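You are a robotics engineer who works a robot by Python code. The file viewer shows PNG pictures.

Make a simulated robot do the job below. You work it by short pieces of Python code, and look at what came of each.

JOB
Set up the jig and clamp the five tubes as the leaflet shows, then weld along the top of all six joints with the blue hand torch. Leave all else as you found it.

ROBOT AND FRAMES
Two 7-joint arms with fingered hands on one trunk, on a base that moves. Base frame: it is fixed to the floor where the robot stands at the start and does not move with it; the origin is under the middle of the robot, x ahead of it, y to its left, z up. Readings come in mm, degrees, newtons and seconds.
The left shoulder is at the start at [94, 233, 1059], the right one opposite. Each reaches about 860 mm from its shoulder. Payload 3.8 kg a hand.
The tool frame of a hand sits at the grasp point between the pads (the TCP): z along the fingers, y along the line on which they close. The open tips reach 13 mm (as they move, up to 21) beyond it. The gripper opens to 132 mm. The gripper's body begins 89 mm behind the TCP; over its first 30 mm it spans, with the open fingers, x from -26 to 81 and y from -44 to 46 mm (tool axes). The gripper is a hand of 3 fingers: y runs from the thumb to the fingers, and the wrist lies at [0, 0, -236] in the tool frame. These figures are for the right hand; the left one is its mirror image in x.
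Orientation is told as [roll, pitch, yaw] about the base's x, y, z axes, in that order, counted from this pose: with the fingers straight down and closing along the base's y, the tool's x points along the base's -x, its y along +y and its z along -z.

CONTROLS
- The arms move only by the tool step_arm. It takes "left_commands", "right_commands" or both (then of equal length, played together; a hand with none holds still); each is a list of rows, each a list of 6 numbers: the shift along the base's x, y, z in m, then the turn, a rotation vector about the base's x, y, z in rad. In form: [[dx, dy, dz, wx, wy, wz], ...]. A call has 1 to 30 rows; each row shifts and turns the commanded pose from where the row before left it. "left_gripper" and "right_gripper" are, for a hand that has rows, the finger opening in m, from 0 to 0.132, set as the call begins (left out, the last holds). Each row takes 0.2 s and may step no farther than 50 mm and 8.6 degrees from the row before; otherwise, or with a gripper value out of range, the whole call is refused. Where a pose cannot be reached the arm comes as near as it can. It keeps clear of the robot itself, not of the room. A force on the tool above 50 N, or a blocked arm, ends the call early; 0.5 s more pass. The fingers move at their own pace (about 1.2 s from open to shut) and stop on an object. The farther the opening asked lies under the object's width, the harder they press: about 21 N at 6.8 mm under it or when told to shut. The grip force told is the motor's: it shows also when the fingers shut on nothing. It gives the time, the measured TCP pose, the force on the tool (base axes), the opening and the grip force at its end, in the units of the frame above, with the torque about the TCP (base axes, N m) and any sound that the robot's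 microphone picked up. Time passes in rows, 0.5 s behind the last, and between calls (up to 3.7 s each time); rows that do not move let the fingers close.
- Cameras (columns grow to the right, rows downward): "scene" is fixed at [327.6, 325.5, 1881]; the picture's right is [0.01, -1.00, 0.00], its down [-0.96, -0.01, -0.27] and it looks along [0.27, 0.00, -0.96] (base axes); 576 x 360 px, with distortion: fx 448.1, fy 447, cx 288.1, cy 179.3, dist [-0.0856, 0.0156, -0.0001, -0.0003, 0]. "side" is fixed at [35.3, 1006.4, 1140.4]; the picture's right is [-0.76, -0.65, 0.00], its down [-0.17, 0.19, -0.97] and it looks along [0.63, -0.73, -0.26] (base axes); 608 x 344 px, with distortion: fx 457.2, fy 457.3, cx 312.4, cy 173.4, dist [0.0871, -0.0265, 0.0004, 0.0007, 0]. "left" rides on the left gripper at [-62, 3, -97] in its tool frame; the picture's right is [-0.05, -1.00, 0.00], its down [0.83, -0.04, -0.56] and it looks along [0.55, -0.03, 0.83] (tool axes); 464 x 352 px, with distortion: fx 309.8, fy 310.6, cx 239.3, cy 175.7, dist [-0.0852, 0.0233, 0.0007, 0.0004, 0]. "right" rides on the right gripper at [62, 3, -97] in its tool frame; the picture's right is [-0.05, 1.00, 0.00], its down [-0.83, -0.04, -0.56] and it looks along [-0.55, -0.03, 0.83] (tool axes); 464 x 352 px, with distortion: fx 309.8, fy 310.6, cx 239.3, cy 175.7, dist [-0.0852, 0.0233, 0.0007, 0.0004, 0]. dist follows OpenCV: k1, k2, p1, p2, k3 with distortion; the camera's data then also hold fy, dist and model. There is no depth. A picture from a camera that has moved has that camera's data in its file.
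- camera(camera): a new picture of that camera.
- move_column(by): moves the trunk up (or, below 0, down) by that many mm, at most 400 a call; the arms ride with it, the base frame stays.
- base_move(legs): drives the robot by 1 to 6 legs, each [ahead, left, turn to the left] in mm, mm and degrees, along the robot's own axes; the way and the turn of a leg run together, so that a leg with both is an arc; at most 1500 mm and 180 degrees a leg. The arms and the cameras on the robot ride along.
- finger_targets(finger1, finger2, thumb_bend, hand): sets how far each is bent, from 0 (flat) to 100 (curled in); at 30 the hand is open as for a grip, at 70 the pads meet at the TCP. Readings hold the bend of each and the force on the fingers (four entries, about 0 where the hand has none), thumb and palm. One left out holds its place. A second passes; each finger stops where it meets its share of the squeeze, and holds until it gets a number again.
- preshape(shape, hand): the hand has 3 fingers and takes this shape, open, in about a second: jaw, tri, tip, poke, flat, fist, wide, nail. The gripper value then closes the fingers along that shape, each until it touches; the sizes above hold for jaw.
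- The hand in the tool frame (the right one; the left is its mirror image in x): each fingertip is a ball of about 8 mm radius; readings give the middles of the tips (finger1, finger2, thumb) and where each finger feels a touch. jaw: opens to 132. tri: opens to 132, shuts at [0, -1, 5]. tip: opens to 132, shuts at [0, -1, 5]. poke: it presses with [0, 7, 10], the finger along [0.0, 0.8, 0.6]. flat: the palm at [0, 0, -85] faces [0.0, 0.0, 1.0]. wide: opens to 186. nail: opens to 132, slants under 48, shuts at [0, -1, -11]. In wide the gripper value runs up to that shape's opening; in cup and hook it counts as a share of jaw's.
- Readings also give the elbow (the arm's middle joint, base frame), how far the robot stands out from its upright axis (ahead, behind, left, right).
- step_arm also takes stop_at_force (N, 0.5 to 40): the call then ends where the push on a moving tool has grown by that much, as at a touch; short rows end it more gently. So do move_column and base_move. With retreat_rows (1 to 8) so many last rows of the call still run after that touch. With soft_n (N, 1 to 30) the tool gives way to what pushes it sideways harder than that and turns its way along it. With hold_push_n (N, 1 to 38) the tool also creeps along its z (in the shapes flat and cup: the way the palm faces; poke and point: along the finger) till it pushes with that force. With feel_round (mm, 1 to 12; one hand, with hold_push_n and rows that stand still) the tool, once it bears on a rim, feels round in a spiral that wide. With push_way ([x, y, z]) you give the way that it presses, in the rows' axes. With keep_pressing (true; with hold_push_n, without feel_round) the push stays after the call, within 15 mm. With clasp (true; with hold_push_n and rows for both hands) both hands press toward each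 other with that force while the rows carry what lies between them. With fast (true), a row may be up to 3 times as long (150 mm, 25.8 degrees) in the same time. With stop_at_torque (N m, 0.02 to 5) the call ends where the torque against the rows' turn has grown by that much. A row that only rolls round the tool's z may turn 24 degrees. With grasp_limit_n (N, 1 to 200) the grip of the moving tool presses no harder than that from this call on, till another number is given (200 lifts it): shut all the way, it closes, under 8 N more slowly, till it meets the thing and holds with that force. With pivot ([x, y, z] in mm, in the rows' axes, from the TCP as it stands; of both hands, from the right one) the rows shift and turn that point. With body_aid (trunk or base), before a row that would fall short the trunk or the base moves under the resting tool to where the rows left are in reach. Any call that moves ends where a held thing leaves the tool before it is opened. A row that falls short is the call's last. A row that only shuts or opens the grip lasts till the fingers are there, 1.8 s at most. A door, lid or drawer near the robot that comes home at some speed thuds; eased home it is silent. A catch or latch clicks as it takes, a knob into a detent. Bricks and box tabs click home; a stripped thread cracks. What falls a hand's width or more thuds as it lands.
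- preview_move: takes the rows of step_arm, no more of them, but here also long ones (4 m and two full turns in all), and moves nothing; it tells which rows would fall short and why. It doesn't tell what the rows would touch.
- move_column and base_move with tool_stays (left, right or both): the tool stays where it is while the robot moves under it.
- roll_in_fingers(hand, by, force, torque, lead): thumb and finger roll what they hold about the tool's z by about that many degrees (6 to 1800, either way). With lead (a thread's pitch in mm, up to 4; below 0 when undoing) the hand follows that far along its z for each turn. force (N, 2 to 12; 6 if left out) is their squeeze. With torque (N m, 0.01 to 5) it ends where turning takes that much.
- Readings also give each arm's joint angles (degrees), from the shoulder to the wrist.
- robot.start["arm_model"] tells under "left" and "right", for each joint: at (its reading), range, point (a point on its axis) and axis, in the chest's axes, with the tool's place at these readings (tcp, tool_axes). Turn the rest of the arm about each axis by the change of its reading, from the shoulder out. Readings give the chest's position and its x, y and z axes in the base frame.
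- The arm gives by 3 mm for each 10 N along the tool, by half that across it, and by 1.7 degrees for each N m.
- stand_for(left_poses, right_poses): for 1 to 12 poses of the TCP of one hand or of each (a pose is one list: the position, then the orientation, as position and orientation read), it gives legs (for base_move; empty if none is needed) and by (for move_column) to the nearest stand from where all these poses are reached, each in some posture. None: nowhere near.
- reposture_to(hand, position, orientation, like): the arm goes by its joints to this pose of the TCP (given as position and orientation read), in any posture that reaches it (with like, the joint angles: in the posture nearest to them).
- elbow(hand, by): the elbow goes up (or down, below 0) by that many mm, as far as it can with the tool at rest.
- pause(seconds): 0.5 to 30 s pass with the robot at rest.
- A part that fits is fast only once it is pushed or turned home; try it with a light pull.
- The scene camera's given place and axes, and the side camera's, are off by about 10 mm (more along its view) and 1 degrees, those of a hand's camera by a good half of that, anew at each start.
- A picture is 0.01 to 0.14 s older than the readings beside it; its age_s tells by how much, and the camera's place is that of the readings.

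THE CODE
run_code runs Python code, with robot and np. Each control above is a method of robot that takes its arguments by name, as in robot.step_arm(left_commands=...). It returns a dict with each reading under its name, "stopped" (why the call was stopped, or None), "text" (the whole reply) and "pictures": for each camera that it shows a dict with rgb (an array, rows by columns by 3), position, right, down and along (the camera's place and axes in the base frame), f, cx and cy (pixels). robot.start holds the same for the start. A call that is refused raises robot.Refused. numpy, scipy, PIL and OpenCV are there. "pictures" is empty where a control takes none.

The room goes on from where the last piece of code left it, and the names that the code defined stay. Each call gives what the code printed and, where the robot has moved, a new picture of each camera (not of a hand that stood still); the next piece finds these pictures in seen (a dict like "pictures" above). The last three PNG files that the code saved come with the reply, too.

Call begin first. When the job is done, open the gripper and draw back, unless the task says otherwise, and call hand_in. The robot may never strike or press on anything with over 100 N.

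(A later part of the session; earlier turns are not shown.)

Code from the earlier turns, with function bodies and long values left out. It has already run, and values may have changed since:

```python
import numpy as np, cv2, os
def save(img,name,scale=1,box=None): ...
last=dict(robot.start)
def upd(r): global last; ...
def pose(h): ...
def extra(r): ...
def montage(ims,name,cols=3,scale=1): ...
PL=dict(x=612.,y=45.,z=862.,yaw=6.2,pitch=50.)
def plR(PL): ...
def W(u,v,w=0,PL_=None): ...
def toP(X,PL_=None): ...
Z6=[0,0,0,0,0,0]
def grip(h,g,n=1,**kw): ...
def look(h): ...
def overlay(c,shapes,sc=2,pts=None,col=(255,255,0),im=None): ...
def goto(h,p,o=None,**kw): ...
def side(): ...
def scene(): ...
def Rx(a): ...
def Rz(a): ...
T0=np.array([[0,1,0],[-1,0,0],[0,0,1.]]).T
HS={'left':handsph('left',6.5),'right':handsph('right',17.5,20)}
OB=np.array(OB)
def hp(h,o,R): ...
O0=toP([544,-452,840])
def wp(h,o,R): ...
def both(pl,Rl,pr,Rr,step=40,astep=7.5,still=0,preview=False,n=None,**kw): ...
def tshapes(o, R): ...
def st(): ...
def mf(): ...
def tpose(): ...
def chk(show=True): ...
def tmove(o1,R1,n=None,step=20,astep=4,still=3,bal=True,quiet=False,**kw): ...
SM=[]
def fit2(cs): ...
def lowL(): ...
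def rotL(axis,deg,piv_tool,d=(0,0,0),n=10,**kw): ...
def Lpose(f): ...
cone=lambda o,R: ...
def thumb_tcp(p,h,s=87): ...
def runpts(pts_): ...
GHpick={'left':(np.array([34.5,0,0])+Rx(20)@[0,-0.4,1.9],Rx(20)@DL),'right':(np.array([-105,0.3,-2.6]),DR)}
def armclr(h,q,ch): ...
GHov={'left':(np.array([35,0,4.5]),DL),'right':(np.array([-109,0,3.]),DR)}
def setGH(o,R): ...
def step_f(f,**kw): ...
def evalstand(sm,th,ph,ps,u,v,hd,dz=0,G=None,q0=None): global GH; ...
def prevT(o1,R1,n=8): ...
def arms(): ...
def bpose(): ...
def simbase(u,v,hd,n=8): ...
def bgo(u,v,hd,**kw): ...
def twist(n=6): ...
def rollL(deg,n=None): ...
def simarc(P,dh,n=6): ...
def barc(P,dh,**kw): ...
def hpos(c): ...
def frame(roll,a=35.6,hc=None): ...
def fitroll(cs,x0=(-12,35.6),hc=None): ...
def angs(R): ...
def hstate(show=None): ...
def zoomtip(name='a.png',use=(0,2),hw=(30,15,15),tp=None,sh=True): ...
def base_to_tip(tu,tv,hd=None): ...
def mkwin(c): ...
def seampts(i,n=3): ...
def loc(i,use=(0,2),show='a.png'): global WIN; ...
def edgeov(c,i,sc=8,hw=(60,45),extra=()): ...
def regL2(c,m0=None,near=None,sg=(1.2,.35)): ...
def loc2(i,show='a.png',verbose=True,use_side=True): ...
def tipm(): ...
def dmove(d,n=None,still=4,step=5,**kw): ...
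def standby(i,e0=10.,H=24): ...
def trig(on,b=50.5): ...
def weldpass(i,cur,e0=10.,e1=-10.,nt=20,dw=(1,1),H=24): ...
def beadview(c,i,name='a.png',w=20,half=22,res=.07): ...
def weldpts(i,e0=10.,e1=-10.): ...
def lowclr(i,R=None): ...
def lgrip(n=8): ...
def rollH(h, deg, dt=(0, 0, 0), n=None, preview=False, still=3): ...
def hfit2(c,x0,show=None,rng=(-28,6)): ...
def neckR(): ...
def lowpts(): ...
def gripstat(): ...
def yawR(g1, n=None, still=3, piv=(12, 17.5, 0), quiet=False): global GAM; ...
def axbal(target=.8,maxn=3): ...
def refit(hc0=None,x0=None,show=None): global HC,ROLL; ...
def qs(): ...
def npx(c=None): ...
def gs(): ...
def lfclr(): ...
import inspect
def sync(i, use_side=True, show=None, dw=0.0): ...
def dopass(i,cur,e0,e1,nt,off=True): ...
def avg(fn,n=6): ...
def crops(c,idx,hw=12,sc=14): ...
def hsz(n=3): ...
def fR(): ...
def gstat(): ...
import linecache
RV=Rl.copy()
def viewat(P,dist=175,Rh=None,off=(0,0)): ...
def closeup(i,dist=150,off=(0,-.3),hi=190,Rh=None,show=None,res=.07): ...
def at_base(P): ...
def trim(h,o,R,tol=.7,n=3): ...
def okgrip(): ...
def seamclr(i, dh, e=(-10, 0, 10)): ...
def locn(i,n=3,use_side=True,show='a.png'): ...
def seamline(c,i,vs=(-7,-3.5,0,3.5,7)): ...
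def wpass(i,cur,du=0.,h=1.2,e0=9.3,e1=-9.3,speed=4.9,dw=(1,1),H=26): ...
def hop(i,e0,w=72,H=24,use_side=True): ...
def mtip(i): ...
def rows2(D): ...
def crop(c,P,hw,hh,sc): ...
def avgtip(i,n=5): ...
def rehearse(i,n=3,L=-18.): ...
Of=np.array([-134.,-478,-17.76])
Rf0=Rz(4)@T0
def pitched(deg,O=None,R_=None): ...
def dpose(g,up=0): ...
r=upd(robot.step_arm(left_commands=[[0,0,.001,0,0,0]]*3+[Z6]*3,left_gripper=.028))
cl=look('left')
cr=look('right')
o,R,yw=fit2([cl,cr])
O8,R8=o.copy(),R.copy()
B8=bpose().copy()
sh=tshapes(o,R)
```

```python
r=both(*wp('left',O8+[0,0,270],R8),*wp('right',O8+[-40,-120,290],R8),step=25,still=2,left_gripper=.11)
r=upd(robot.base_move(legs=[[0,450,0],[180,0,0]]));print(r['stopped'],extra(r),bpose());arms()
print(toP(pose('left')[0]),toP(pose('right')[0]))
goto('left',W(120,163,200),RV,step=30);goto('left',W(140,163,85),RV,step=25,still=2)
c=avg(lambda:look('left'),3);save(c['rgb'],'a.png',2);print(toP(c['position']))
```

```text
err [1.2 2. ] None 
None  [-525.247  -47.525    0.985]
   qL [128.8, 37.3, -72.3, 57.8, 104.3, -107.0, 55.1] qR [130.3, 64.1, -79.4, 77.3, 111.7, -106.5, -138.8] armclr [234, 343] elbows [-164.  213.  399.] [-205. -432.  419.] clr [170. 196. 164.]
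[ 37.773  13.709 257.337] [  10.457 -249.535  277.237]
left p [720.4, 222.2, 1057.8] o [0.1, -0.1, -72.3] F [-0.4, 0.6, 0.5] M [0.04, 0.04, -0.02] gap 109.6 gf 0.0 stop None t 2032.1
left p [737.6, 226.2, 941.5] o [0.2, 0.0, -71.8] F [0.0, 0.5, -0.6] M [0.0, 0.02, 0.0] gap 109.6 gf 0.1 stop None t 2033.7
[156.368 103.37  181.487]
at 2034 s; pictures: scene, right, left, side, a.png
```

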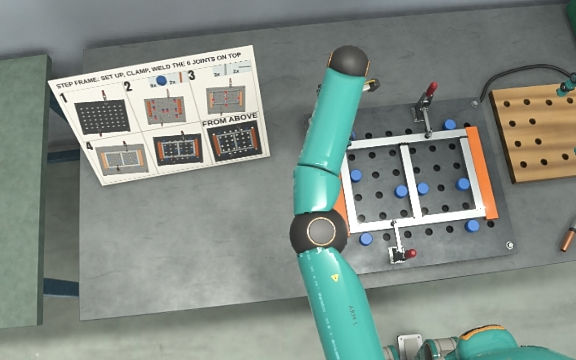

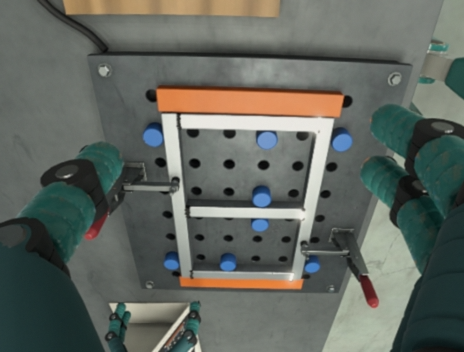

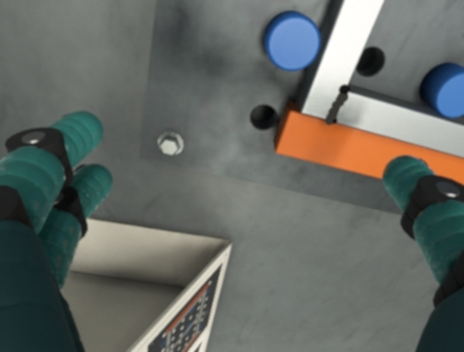

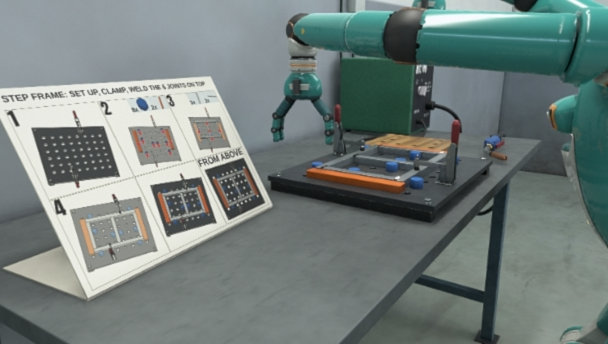

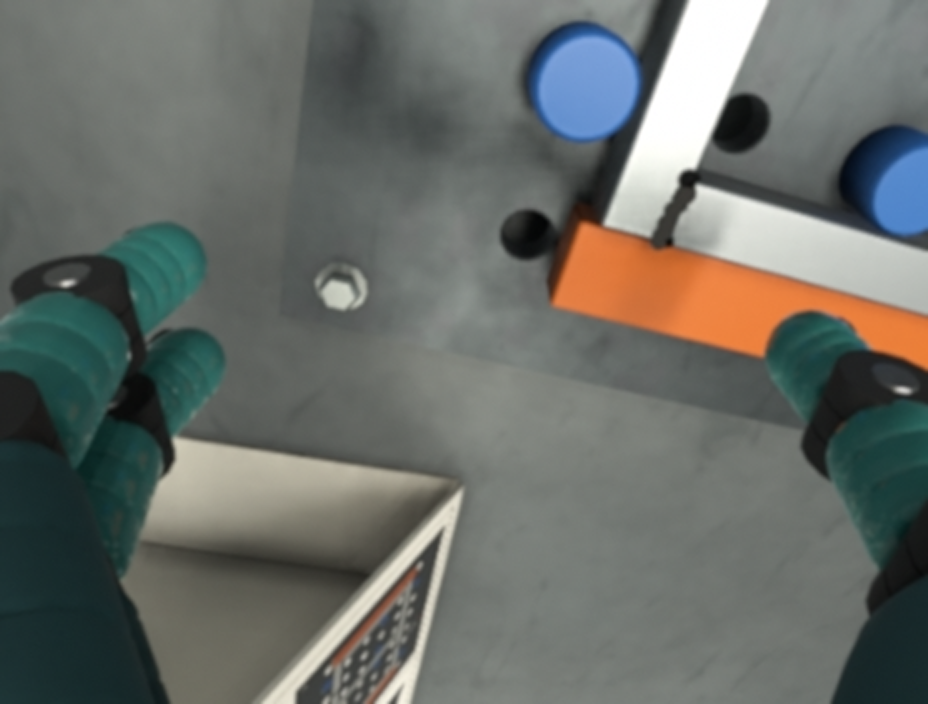

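```python
goto('left',W(100,163,230),RV,step=30,quiet=True)
goto('right',W(-80,-380,290),pose('right')[1],step=35,quiet=True)
goto('left',W(-20,0,240),RV,step=30,quiet=True)
r=upd(robot.base_move(legs=[[-110,0,0],[0,-110,0]]));print(r['stopped'],extra(r),bpose());arms()
goto('left',W(-90,-135,200),RV,step=30)
ims=[]
for P in[(-90,-135,70),(-120,-135,70),(-150,-135,70),(-150,-165,70),(-120,-165,70),(-90,-165,70),(-60,-165,70),(-60,-135,70)]:
    goto('left',W(*P),RV,step=25,still=2,quiet=True);c=regL2(avg(lambda:look('left'),2),near=np.array(SM[2]))[0];ims.append(beadview(c,2,None,half=20,res=.1))
montage(ims,'a.png',4)
```

```text
None  [-637.889 -157.923    1.285]
   qL [127.3, 43.0, -71.1, 78.1, 108.0, -103.4, 76.5] qR [131.3, 89.9, -78.8, 95.9, 115.1, -110.9, -144.5] armclr [208, 579] elbows [-276.  133.  396.] [-417. -650.  409.] clr [284. 406. 227.]
left p [547.3, -100.0, 1058.5] o [0.3, -0.2, -71.8] F [-0.1, 0.5, 0.5] M [0.0, -0.01, -0.01] gap 109.6 gf 0.1 stop None t 2043.2
code234:5: RuntimeWarning: invalid value encountered in cast
  m=np.zeros_like(w);cv2.fillPoly(m,[cv2.convexHull(proj(c,X).astype(np.float32)).round().astype(np.int32)],1)
at 2051 s; pictures: scene, right, left, side, a.png
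```

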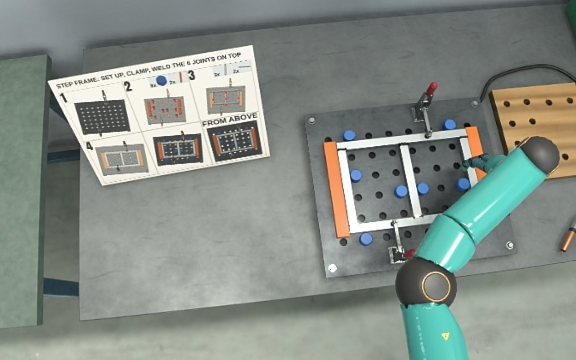

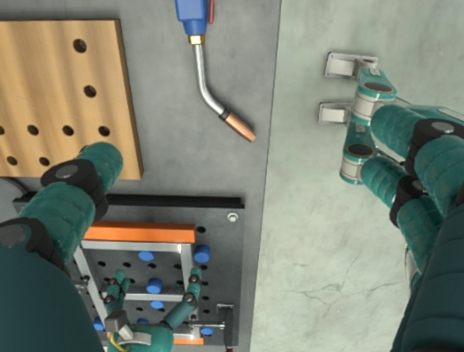

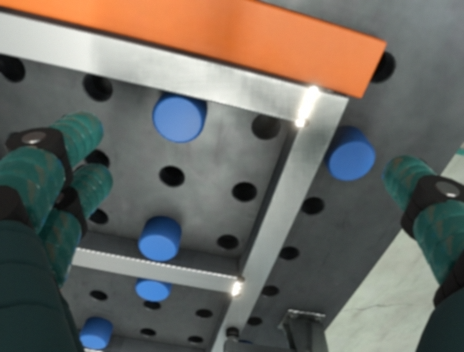

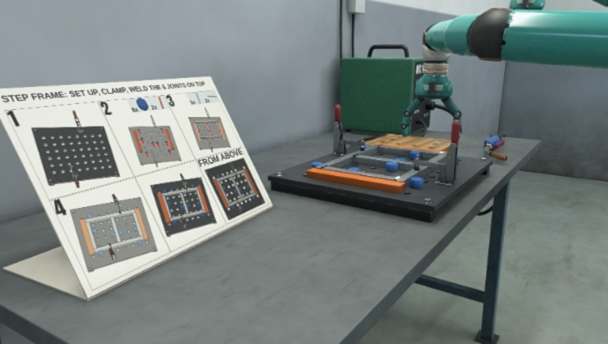

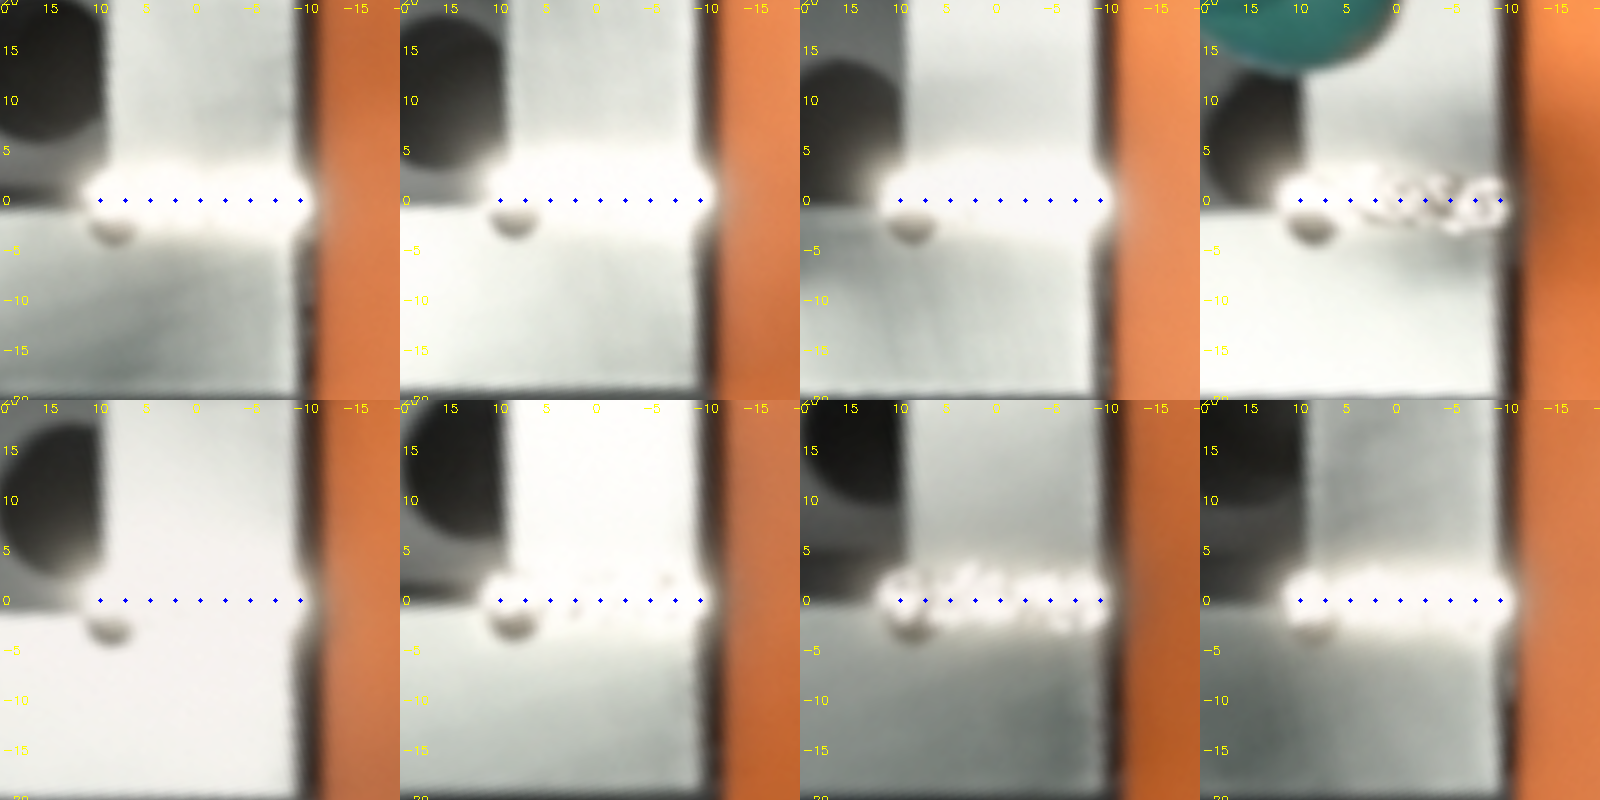

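```python
ims=[];keep=[]
for P in[(-150,-165,70),(-150,-158,55),(-143,-158,55),(-157,-158,55),(-150,-151,45),(-145,-155,45),(-60,-158,55),(-50,-165,55)]:
    goto('left',W(*P),RV,step=15,still=2,quiet=True);cs=[look('left') for k in range(2)];c=regL2(cs[0],near=np.array(SM[2]))[0];ims.append(beadview(c,2,None,half=20,res=.1));keep.append(cs)
    if len(ims)==1: print('frame difference',np.abs(cs[0]['rgb'].astype(int)-cs[1]['rgb']).max())
montage(ims,'a.png',4)
```

```text
frame difference 21
at 2059 s; pictures: scene, left, side, a.png
```

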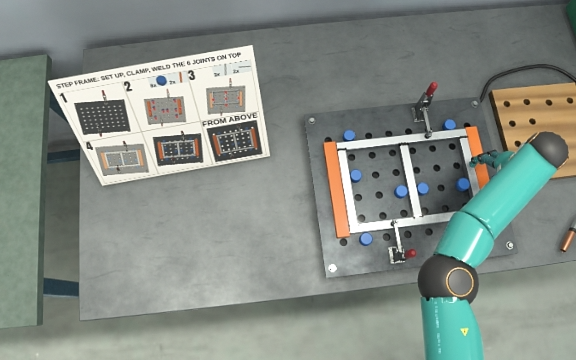

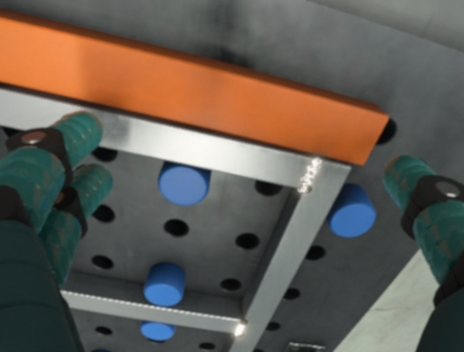

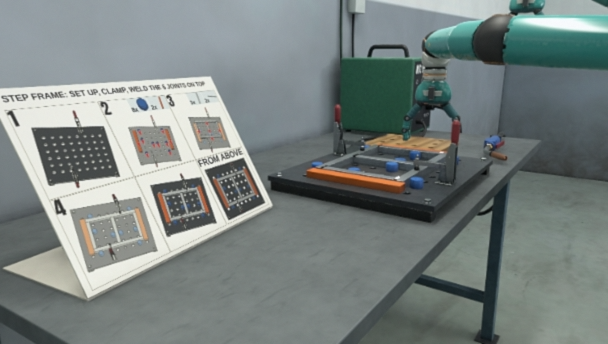

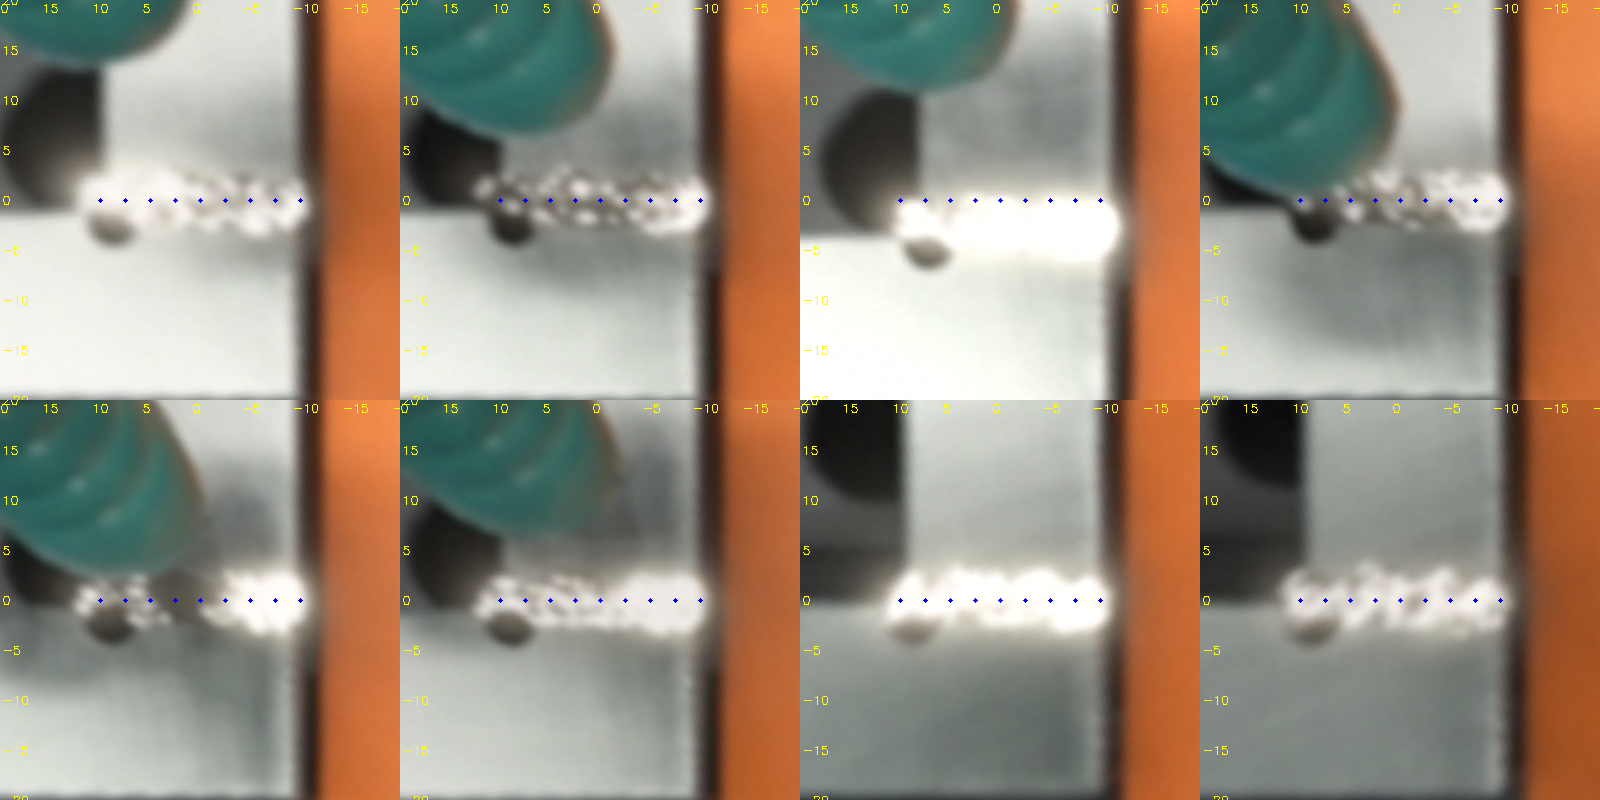

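```python
goto('left',W(-50,-160,200),RV,step=30,quiet=True)
r=upd(robot.base_move(legs=[[100,0,0]]));print(r['stopped'],extra(r),bpose())
def handclr(P,Rh=None):
    Rh=RV if Rh is None else Rh;X=HS['left'][:,:3]@(plR(PL).T@Rh).T+np.array(P);return round((np.linalg.norm(X[:,None]-OB[None,:,:3],axis=2)-HS['left'][:,3][:,None]-OB[None,:,3]).min())
CU={}
def shot(i,P,hi=200):
    print(i,'clearance',handclr(P));cur=toP(pose('left')[0])
    goto('left',W(cur[0],cur[1],hi),RV,step=30,quiet=True);goto('left',W(P[0],P[1],hi),RV,step=35,quiet=True);goto('left',W(*P),RV,step=25,still=2,quiet=True)
    c=regL2(avg(lambda:look('left'),4),near=np.array(SM[i]))[0];CU[i]=c;return c
print([handclr(P) for P in[(70,-150,70),(60,10,80),(-60,0,80)]])
shot(5,(70,-150,70))
save(CU[5]['rgb'],'b.png',2);im=beadview(CU[5],5,None,half=16,res=.05);save(np.clip(255*(im/255)**.7,0,255).astype(np.uint8),'a.png')
```

```text
None  [-539.195 -152.808    0.985]
[53, 48, 50]
5 clearance 53
Traceback (most recent call last):
  File "code359", line 9, in shot
    c=regL2(avg(lambda:look('left'),4),near=np.array(SM[i]))[0];CU[i]=c;return c
            ~~~^^^^^^^^^^^^^^^^^^^^^^^
  File "code291", line 2, in avg
    cs=[fn() for k in range(n)];c=dict(cs[0]);c['rgb']=np.mean([x['rgb'].astype(float) for x in cs],0).round().astype(np.uint8);return c
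        ~~^^
  File "code359", line 9, in <lambda>
    c=regL2(avg(lambda:look('left'),4),near=np.array(SM[i]))[0];CU[i]=c;return c
                       ~~~~^^^^^^^^
  File "code25", line 27, in look
    def look(h): return cal(shot(h))
                            ~~~~^^^
TypeError: shot() missing 1 required positional argument: 'P'
at 2065 s; pictures: scene, right, left, side
```

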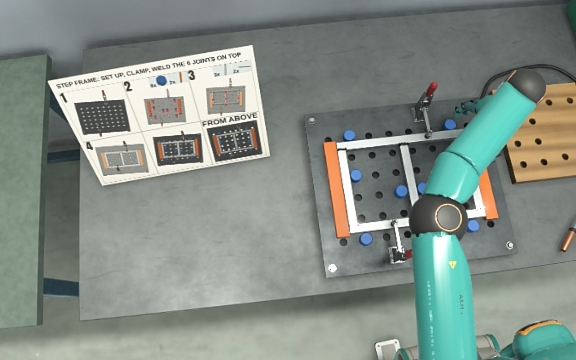

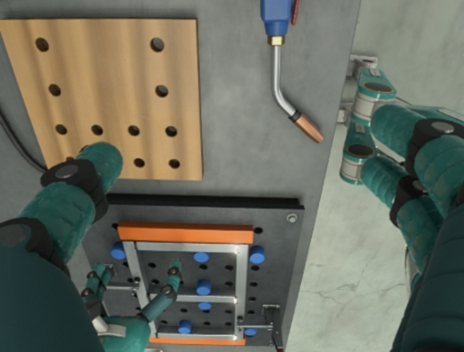

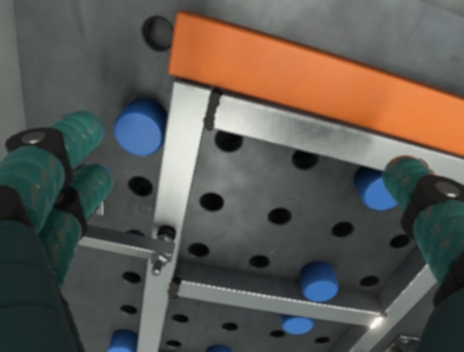

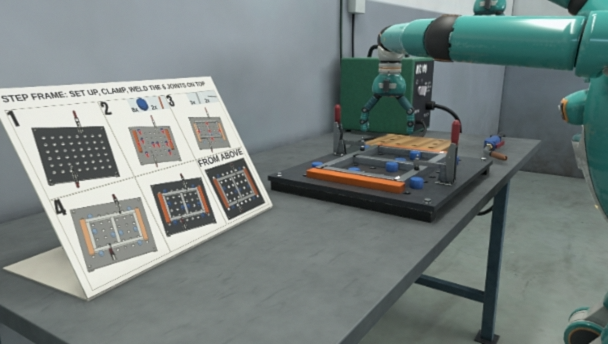

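```python
import ast
visit_src=inspect.getsource(shot).replace('def shot(','def visit(')
found=None
for k in range(0,358):
    s=''.join(linecache.cache['code%d'%k][2])
    try: T=ast.parse(s)
    except Exception: continue
    for n_ in T.body:
        if isinstance(n_,ast.FunctionDef) and n_.name=='shot': found=ast.get_source_segment(s,n_)
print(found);exec(found,globals());exec(visit_src,globals())
def bv(c,i):
    im=beadview(c,i,None,half=16,res=.06);return np.clip(255*(im/255)**.65,0,255).astype(np.uint8)
CU[5]=regL2(avg(lambda:look('left'),4),near=np.array(SM[5]))[0]
visit(4,(60,10,80));visit(1,(-60,0,80))
montage([bv(CU[i],i) for i in(5,4,1)],'a.png',3);save(CU[4]['rgb'],'b.png',2)
```

```text
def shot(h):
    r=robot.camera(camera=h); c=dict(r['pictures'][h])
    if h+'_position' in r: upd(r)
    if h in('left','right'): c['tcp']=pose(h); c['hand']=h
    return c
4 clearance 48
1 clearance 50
at 2074 s; pictures: scene, left, side, a.png, b.png
```

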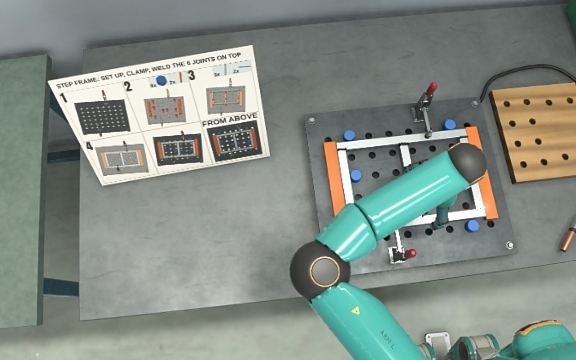

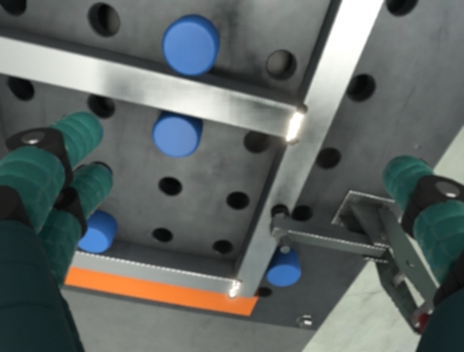

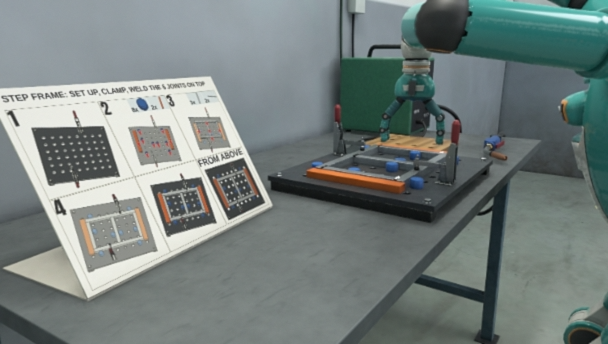

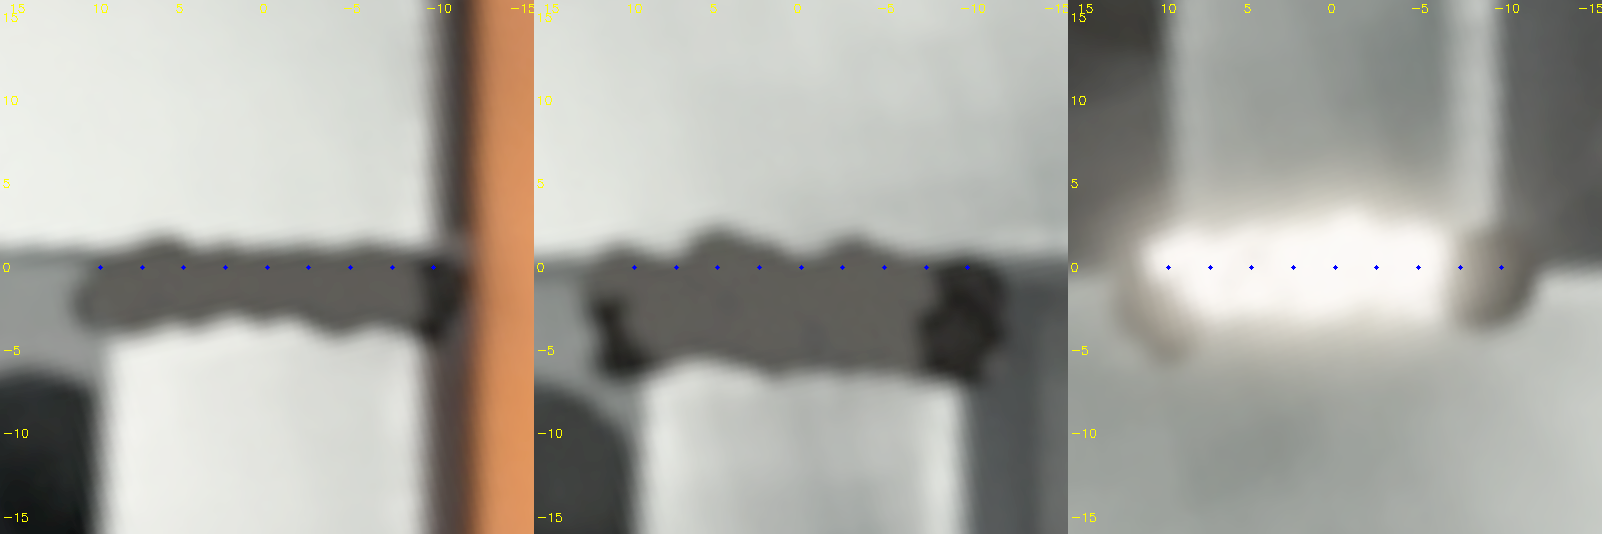

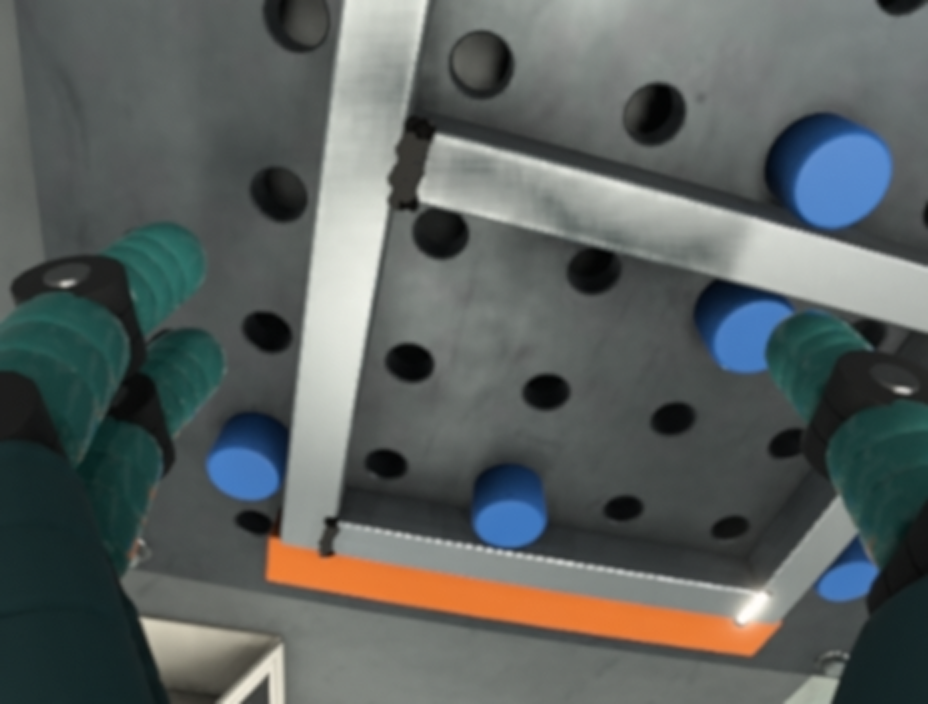

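```python
goto('left',W(-40,0,255),RV,step=30,quiet=True)
b=bpose();Q=Rz(b[2]-B8[2])
def at_base(P): return Q@(np.array(P)-[B8[0],B8[1],0])+[b[0],b[1],0]
(pl,Rl),(pr,Rr)=hp('left',O8+[0,0,270],R8),hp('right',O8+[0,0,270],R8)
both(W(*at_base(pl)),plR(PL)@Q@Rl,W(*at_base(pr)),plR(PL)@Q@Rr,step=30,still=2,left_gripper=.06)
d=Rz(-b[2])@np.array([B8[0]-b[0],B8[1]-b[1],0])
r=upd(robot.base_move(legs=[[float(d[0]),0.,0.],[0.,float(d[1]),0.]]));print(r['stopped'],extra(r),bpose(),B8);arms()
GH=dict(GHov);both(*wp('left',O8+[0,0,65],R8),*wp('right',O8+[0,0,65],R8),step=20,still=2,left_gripper=.06,right_gripper=.1)
cl=look('left');cr=look('right');o,R,yw=fit2([cl,cr]);print(o,yw);arms()
sh=tshapes(o,R);save(np.hstack([overlay(cl,sh,2),overlay(cr,sh,2)]),'a.png',1)
```

```text
err [3.4 1.4] None 
None  [-698.619 -501.547    1.085] [-698.322 -497.553    0.585]
   qL [126.3, 37.6, -74.1, 59.0, 105.3, -105.1, 55.0] qR [127.2, 42.6, -79.2, 61.1, 108.5, -102.8, -135.5] armclr [366, 606] elbows [-331. -237.  408.] [-331. -778.  415.] clr [442. 562. 403.]
err [1.  2.3] None 
[-133.045 -475.367  -17.76 ] 4.516879313346729
   qL [109.1, 38.7, -78.1, 74.9, 94.9, -87.4, 62.5] qR [110.1, 45.1, -82.9, 77.9, 98.1, -84.0, -127.2] armclr [271, 530] elbows [-313. -203.  298.] [-310. -817.  312.] clr [387. 523. 379.]
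at 2087 s; pictures: scene, right, left, side, a.png
```

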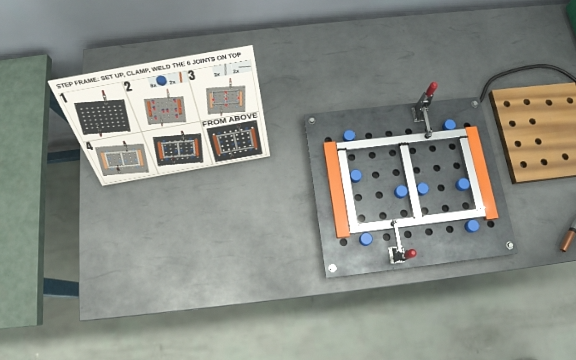

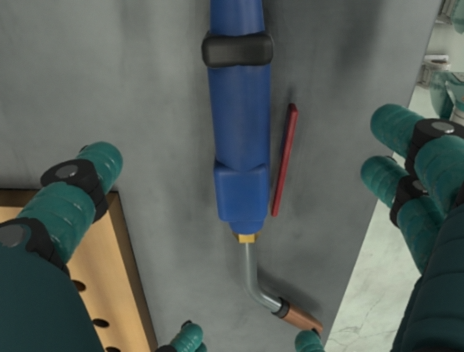

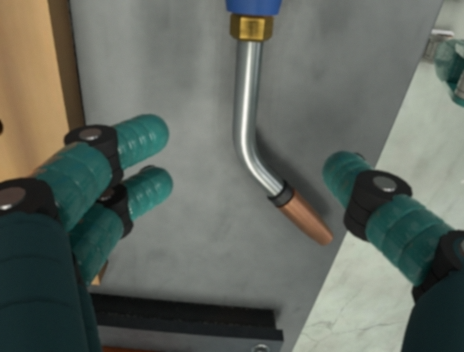

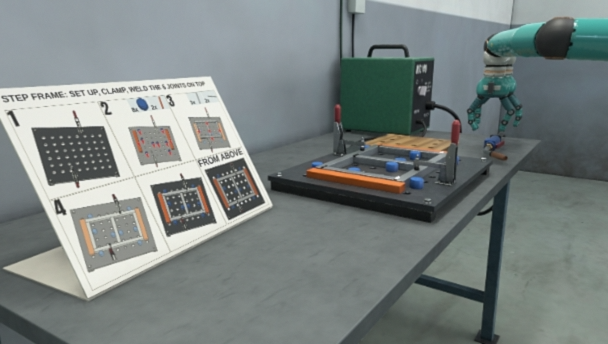

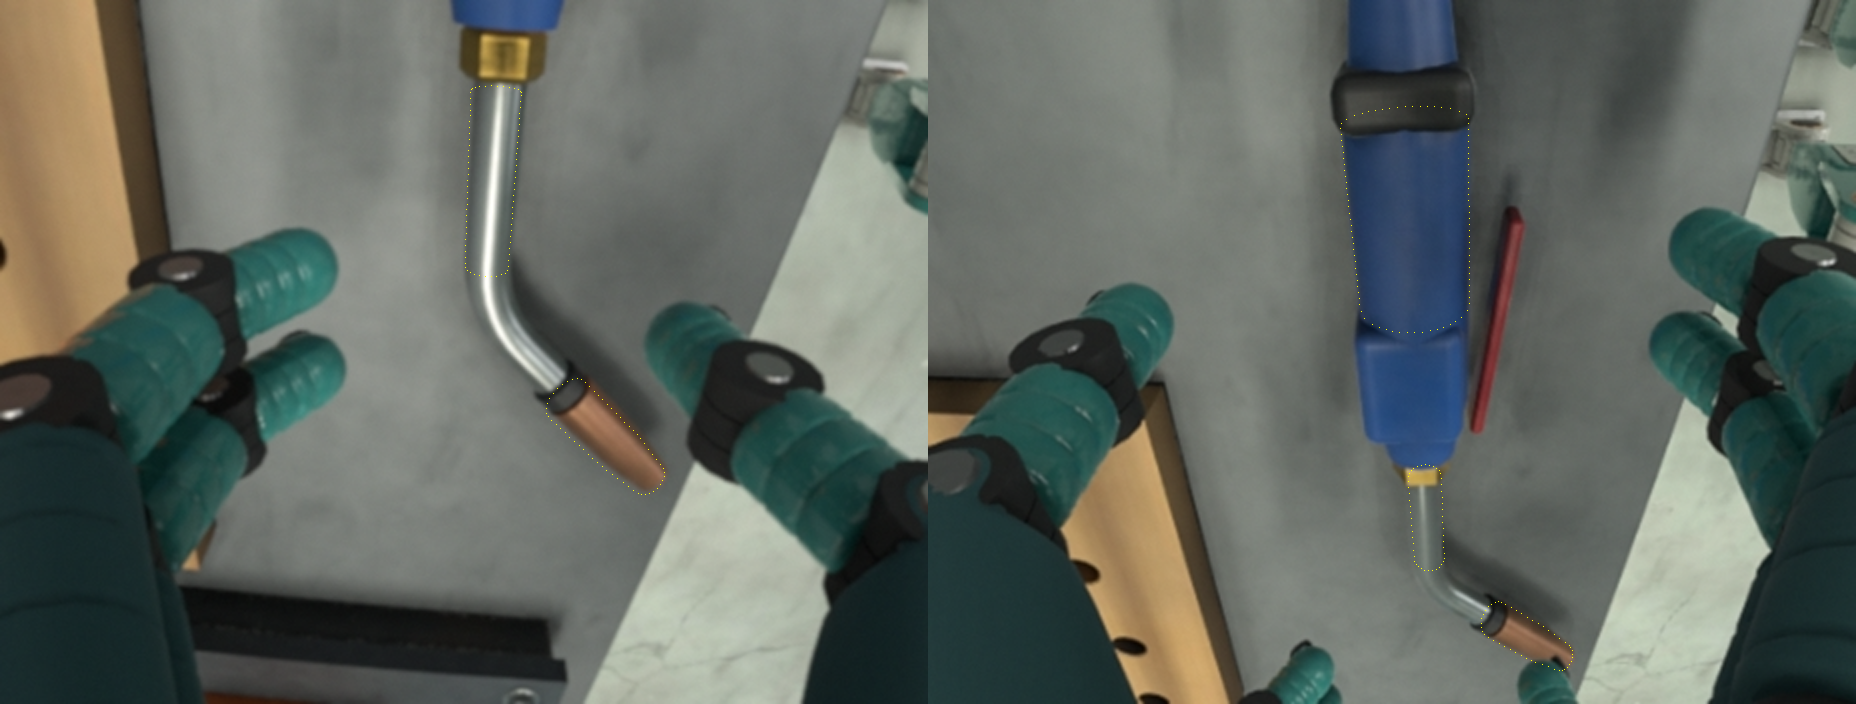

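```python
O5,R5=(o+O8)/2,Rz(4.25)@T0
GH={'left':(GHpick['left'][0]+[0,0,-.2],GHpick['left'][1]),'right':(np.array([-105.,0.5,-2.]),Rx(6)@GHpick['right'][1])}
r=upd(robot.step_arm(left_commands=[Z6]*3,right_commands=[Z6]*3,left_gripper=.022,right_gripper=.076))
for upz in (30,10):
    up=np.array([0,0,upz]);r=both(*wp('left',O5+up,R5),*wp('right',O5+[0,0,max(upz,15)],R5),step=10,astep=4,still=2)
trim('left',O5+[0,0,1.2],R5,n=1);grip('left',18,n=2);trim('left',O5+[0,0,-.4],R5)
gripstat();print(lowpts(),mf())
cl,cr=chk()
```

```text
err [1.6 1.5] None 
err [1.  2.4] None 
left left over [ 0.6  0.1 -0.2]
left left over [-0.5 -0.5 -0.3]
left [ 542.  -407.5  840.6] axis in tool [-0.6 -1.1  1. ]
right [ 569.5 -544.2  851.9] axis in tool [ 0.1  0.1 12. ]
([[0, 0, 13], [25, 24, 14]], 6) (array([-0.12, -0.42,  0.34]), array([-0.4 , -0.16, -0.07]))
nozzle [ 318.   277.7 1087. ] handle [ 50.6  93.9 195.7 272.7 206.5 292.7] touchR [[12.1, 18.3, 3.2], [-11.1, 24.2, 5.1], [-0.1, -15.0, 1.8]] touchL [[-12.1, 5.7, 2.4], [11.0, 5.9, 2.2], [0.1, -6.3, 0.3]]
at 2097 s; pictures: scene, right, left, side, a.png
```

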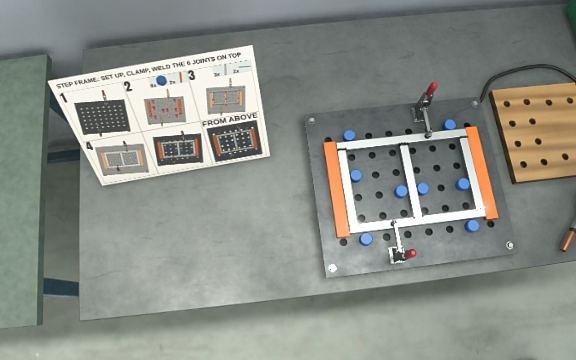

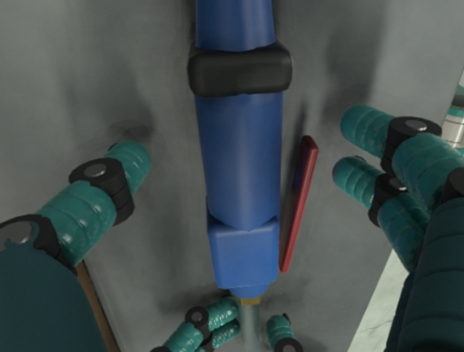

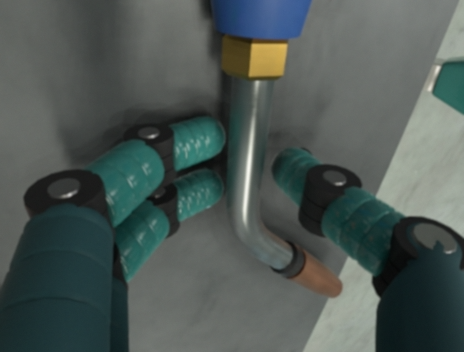

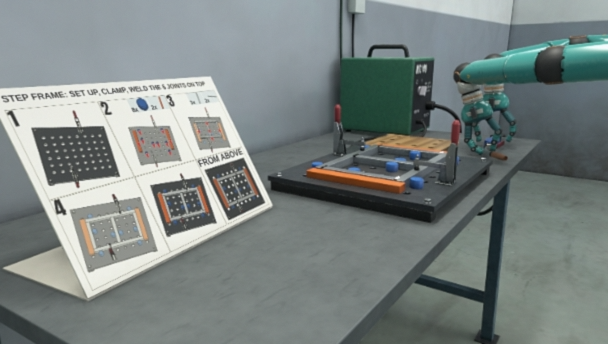

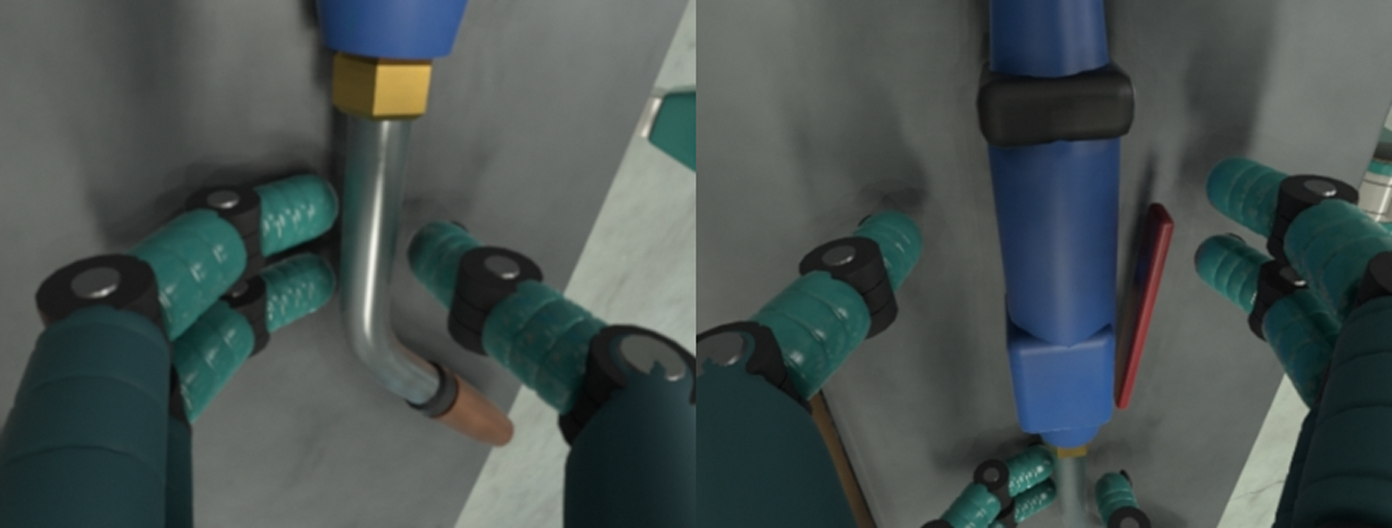

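```python
import inspect
cl=look('left');cr=look('right');cs=scene();cd=side()
montage([cl['rgb'],cr['rgb']],'a.png',2)
from PIL import Image
Image.fromarray(cv2.resize(cs['rgb'],None,fx=2,fy=2)).save('b.png')
print(pose('left')[0].round(1),pose('right')[0].round(1),last['left_finger_gap'],last['right_finger_gap'])
print((toP(pose('left')[0])).round(1),(toP(pose('right')[0])).round(1))
print(toP(wp('left',O5,R5)[0]).round(1),toP(wp('right',O5,R5)[0]).round(1))
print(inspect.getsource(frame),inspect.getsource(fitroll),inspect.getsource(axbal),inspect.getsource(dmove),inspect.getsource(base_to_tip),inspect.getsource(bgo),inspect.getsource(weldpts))
```

```text
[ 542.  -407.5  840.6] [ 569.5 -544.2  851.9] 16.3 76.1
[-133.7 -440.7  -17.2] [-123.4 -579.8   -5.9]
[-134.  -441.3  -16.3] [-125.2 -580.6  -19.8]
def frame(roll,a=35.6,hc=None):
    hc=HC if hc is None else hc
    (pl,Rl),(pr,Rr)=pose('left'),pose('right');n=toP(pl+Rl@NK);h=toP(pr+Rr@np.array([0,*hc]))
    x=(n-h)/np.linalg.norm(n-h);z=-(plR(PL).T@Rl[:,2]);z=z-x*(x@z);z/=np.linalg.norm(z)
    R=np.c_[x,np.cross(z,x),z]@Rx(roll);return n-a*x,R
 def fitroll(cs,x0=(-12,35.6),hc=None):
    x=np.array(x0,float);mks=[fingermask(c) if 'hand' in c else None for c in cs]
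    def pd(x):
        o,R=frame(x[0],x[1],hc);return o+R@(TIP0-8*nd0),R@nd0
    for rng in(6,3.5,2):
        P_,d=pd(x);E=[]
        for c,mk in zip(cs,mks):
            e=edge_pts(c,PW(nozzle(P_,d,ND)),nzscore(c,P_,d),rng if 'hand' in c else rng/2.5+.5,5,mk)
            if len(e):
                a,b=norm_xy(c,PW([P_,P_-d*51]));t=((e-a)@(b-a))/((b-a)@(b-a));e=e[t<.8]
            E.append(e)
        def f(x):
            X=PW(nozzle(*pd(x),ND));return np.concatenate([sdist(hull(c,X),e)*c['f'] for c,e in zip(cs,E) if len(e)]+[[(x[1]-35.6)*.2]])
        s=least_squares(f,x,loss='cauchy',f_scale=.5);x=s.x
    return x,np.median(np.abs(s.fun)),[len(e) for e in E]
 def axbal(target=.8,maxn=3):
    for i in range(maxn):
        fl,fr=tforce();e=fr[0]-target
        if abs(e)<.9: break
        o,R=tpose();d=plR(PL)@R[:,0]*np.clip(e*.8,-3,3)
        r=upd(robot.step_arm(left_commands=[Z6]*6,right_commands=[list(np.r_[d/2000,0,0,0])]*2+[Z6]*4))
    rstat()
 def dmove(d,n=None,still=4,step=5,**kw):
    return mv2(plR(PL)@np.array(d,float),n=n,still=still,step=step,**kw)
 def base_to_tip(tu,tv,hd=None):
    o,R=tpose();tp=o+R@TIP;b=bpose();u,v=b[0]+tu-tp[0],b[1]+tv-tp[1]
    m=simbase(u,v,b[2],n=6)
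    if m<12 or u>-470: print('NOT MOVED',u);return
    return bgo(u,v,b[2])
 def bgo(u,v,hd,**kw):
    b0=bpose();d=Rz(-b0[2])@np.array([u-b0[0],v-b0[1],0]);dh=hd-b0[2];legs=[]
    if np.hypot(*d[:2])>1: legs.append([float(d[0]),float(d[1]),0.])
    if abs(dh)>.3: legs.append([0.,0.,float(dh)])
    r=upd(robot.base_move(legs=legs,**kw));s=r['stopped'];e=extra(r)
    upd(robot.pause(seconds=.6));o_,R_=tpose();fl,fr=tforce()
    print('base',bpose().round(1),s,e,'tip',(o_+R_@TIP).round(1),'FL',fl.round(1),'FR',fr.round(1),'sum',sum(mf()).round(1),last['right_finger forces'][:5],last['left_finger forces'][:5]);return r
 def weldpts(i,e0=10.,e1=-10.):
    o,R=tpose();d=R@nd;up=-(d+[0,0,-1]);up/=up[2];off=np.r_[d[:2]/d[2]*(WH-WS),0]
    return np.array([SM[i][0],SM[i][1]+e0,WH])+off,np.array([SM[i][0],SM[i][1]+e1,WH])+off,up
at 2097 s; pictures: a.png, b.png
```

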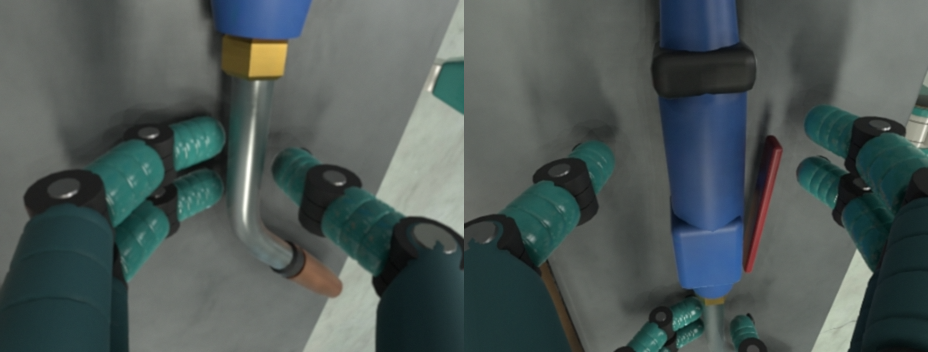

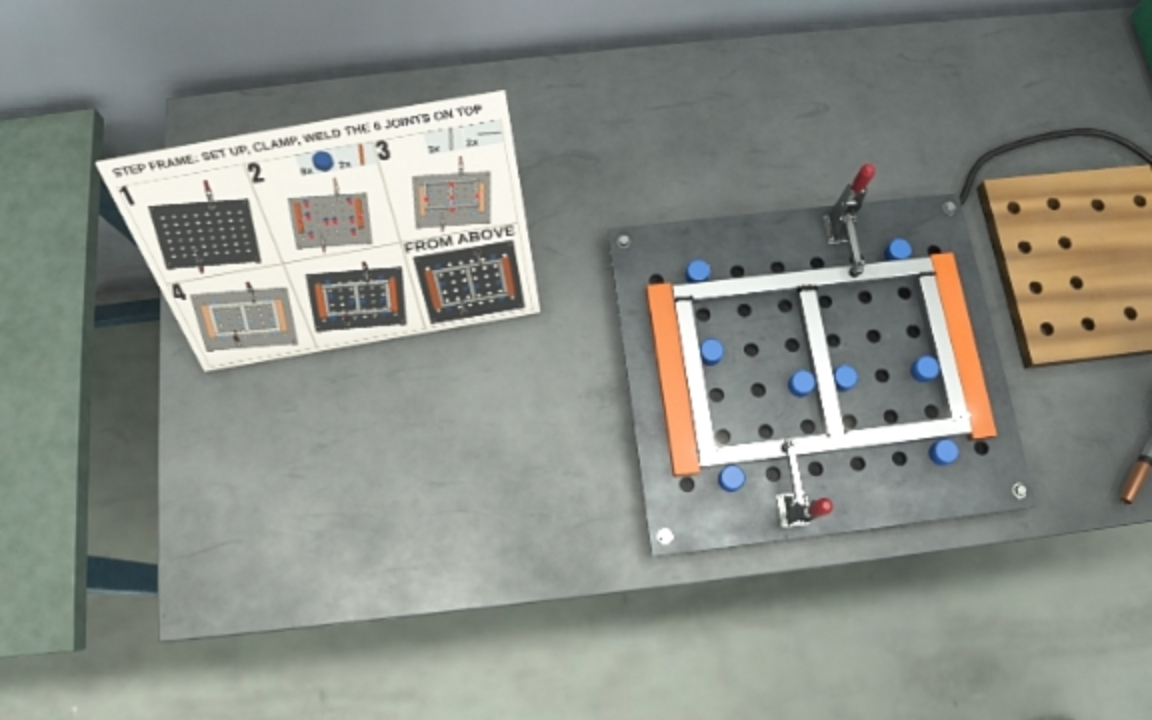

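```python
grip('left',0,n=5); p,Rh=pose('left'); print(last['left_finger_gap'],last['left_finger forces'],last['left_touch'])
GH['left']=(R5.T@(toP(p)-O5),R5.T@plR(PL).T@Rh)
O7,R7=pitched(3.75,O5,R5); goto('left',*wp('left',O7,R7),step=2.5,still=3)
print(last['left_finger_gap'],last['left_finger forces'],last['left_touch'])
trim('right',O7+[0,0,4],R7,n=1); trim('right',O7,R7); print(hsz())
```

```text
8.6 [9.7, 9.6, 0.0, 0.0, 18.4, 0.0] [[-12.1, 6.4, 4.5], [10.9, 7.9, 3.8], [-0.4, -6.8, 3.3]]
left p [542.7, -409.9, 853.0] o [-20.1, 3.8, -78.7] F [0.2, 0.5, -4.0] M [0.03, -0.01, 0.0] gap 8.6 gf 21.2 stop None t 2100.4
8.6 [9.8, 9.7, 0.0, 0.1, 18.5, 0.0] [[-11.9, 7.7, 4.5], [10.9, 7.3, 3.0], [-0.1, -7.5, 2.4]]
right left over [-0.2 -0.6  0.9]
right left over [ 0.  -0.4  0.8]
(array([ 56.2, 105.9, 191.3, 279.1, 203.4, 283.5]), np.float64(49.7))
at 2104 s; pictures: scene, right, left, side
```

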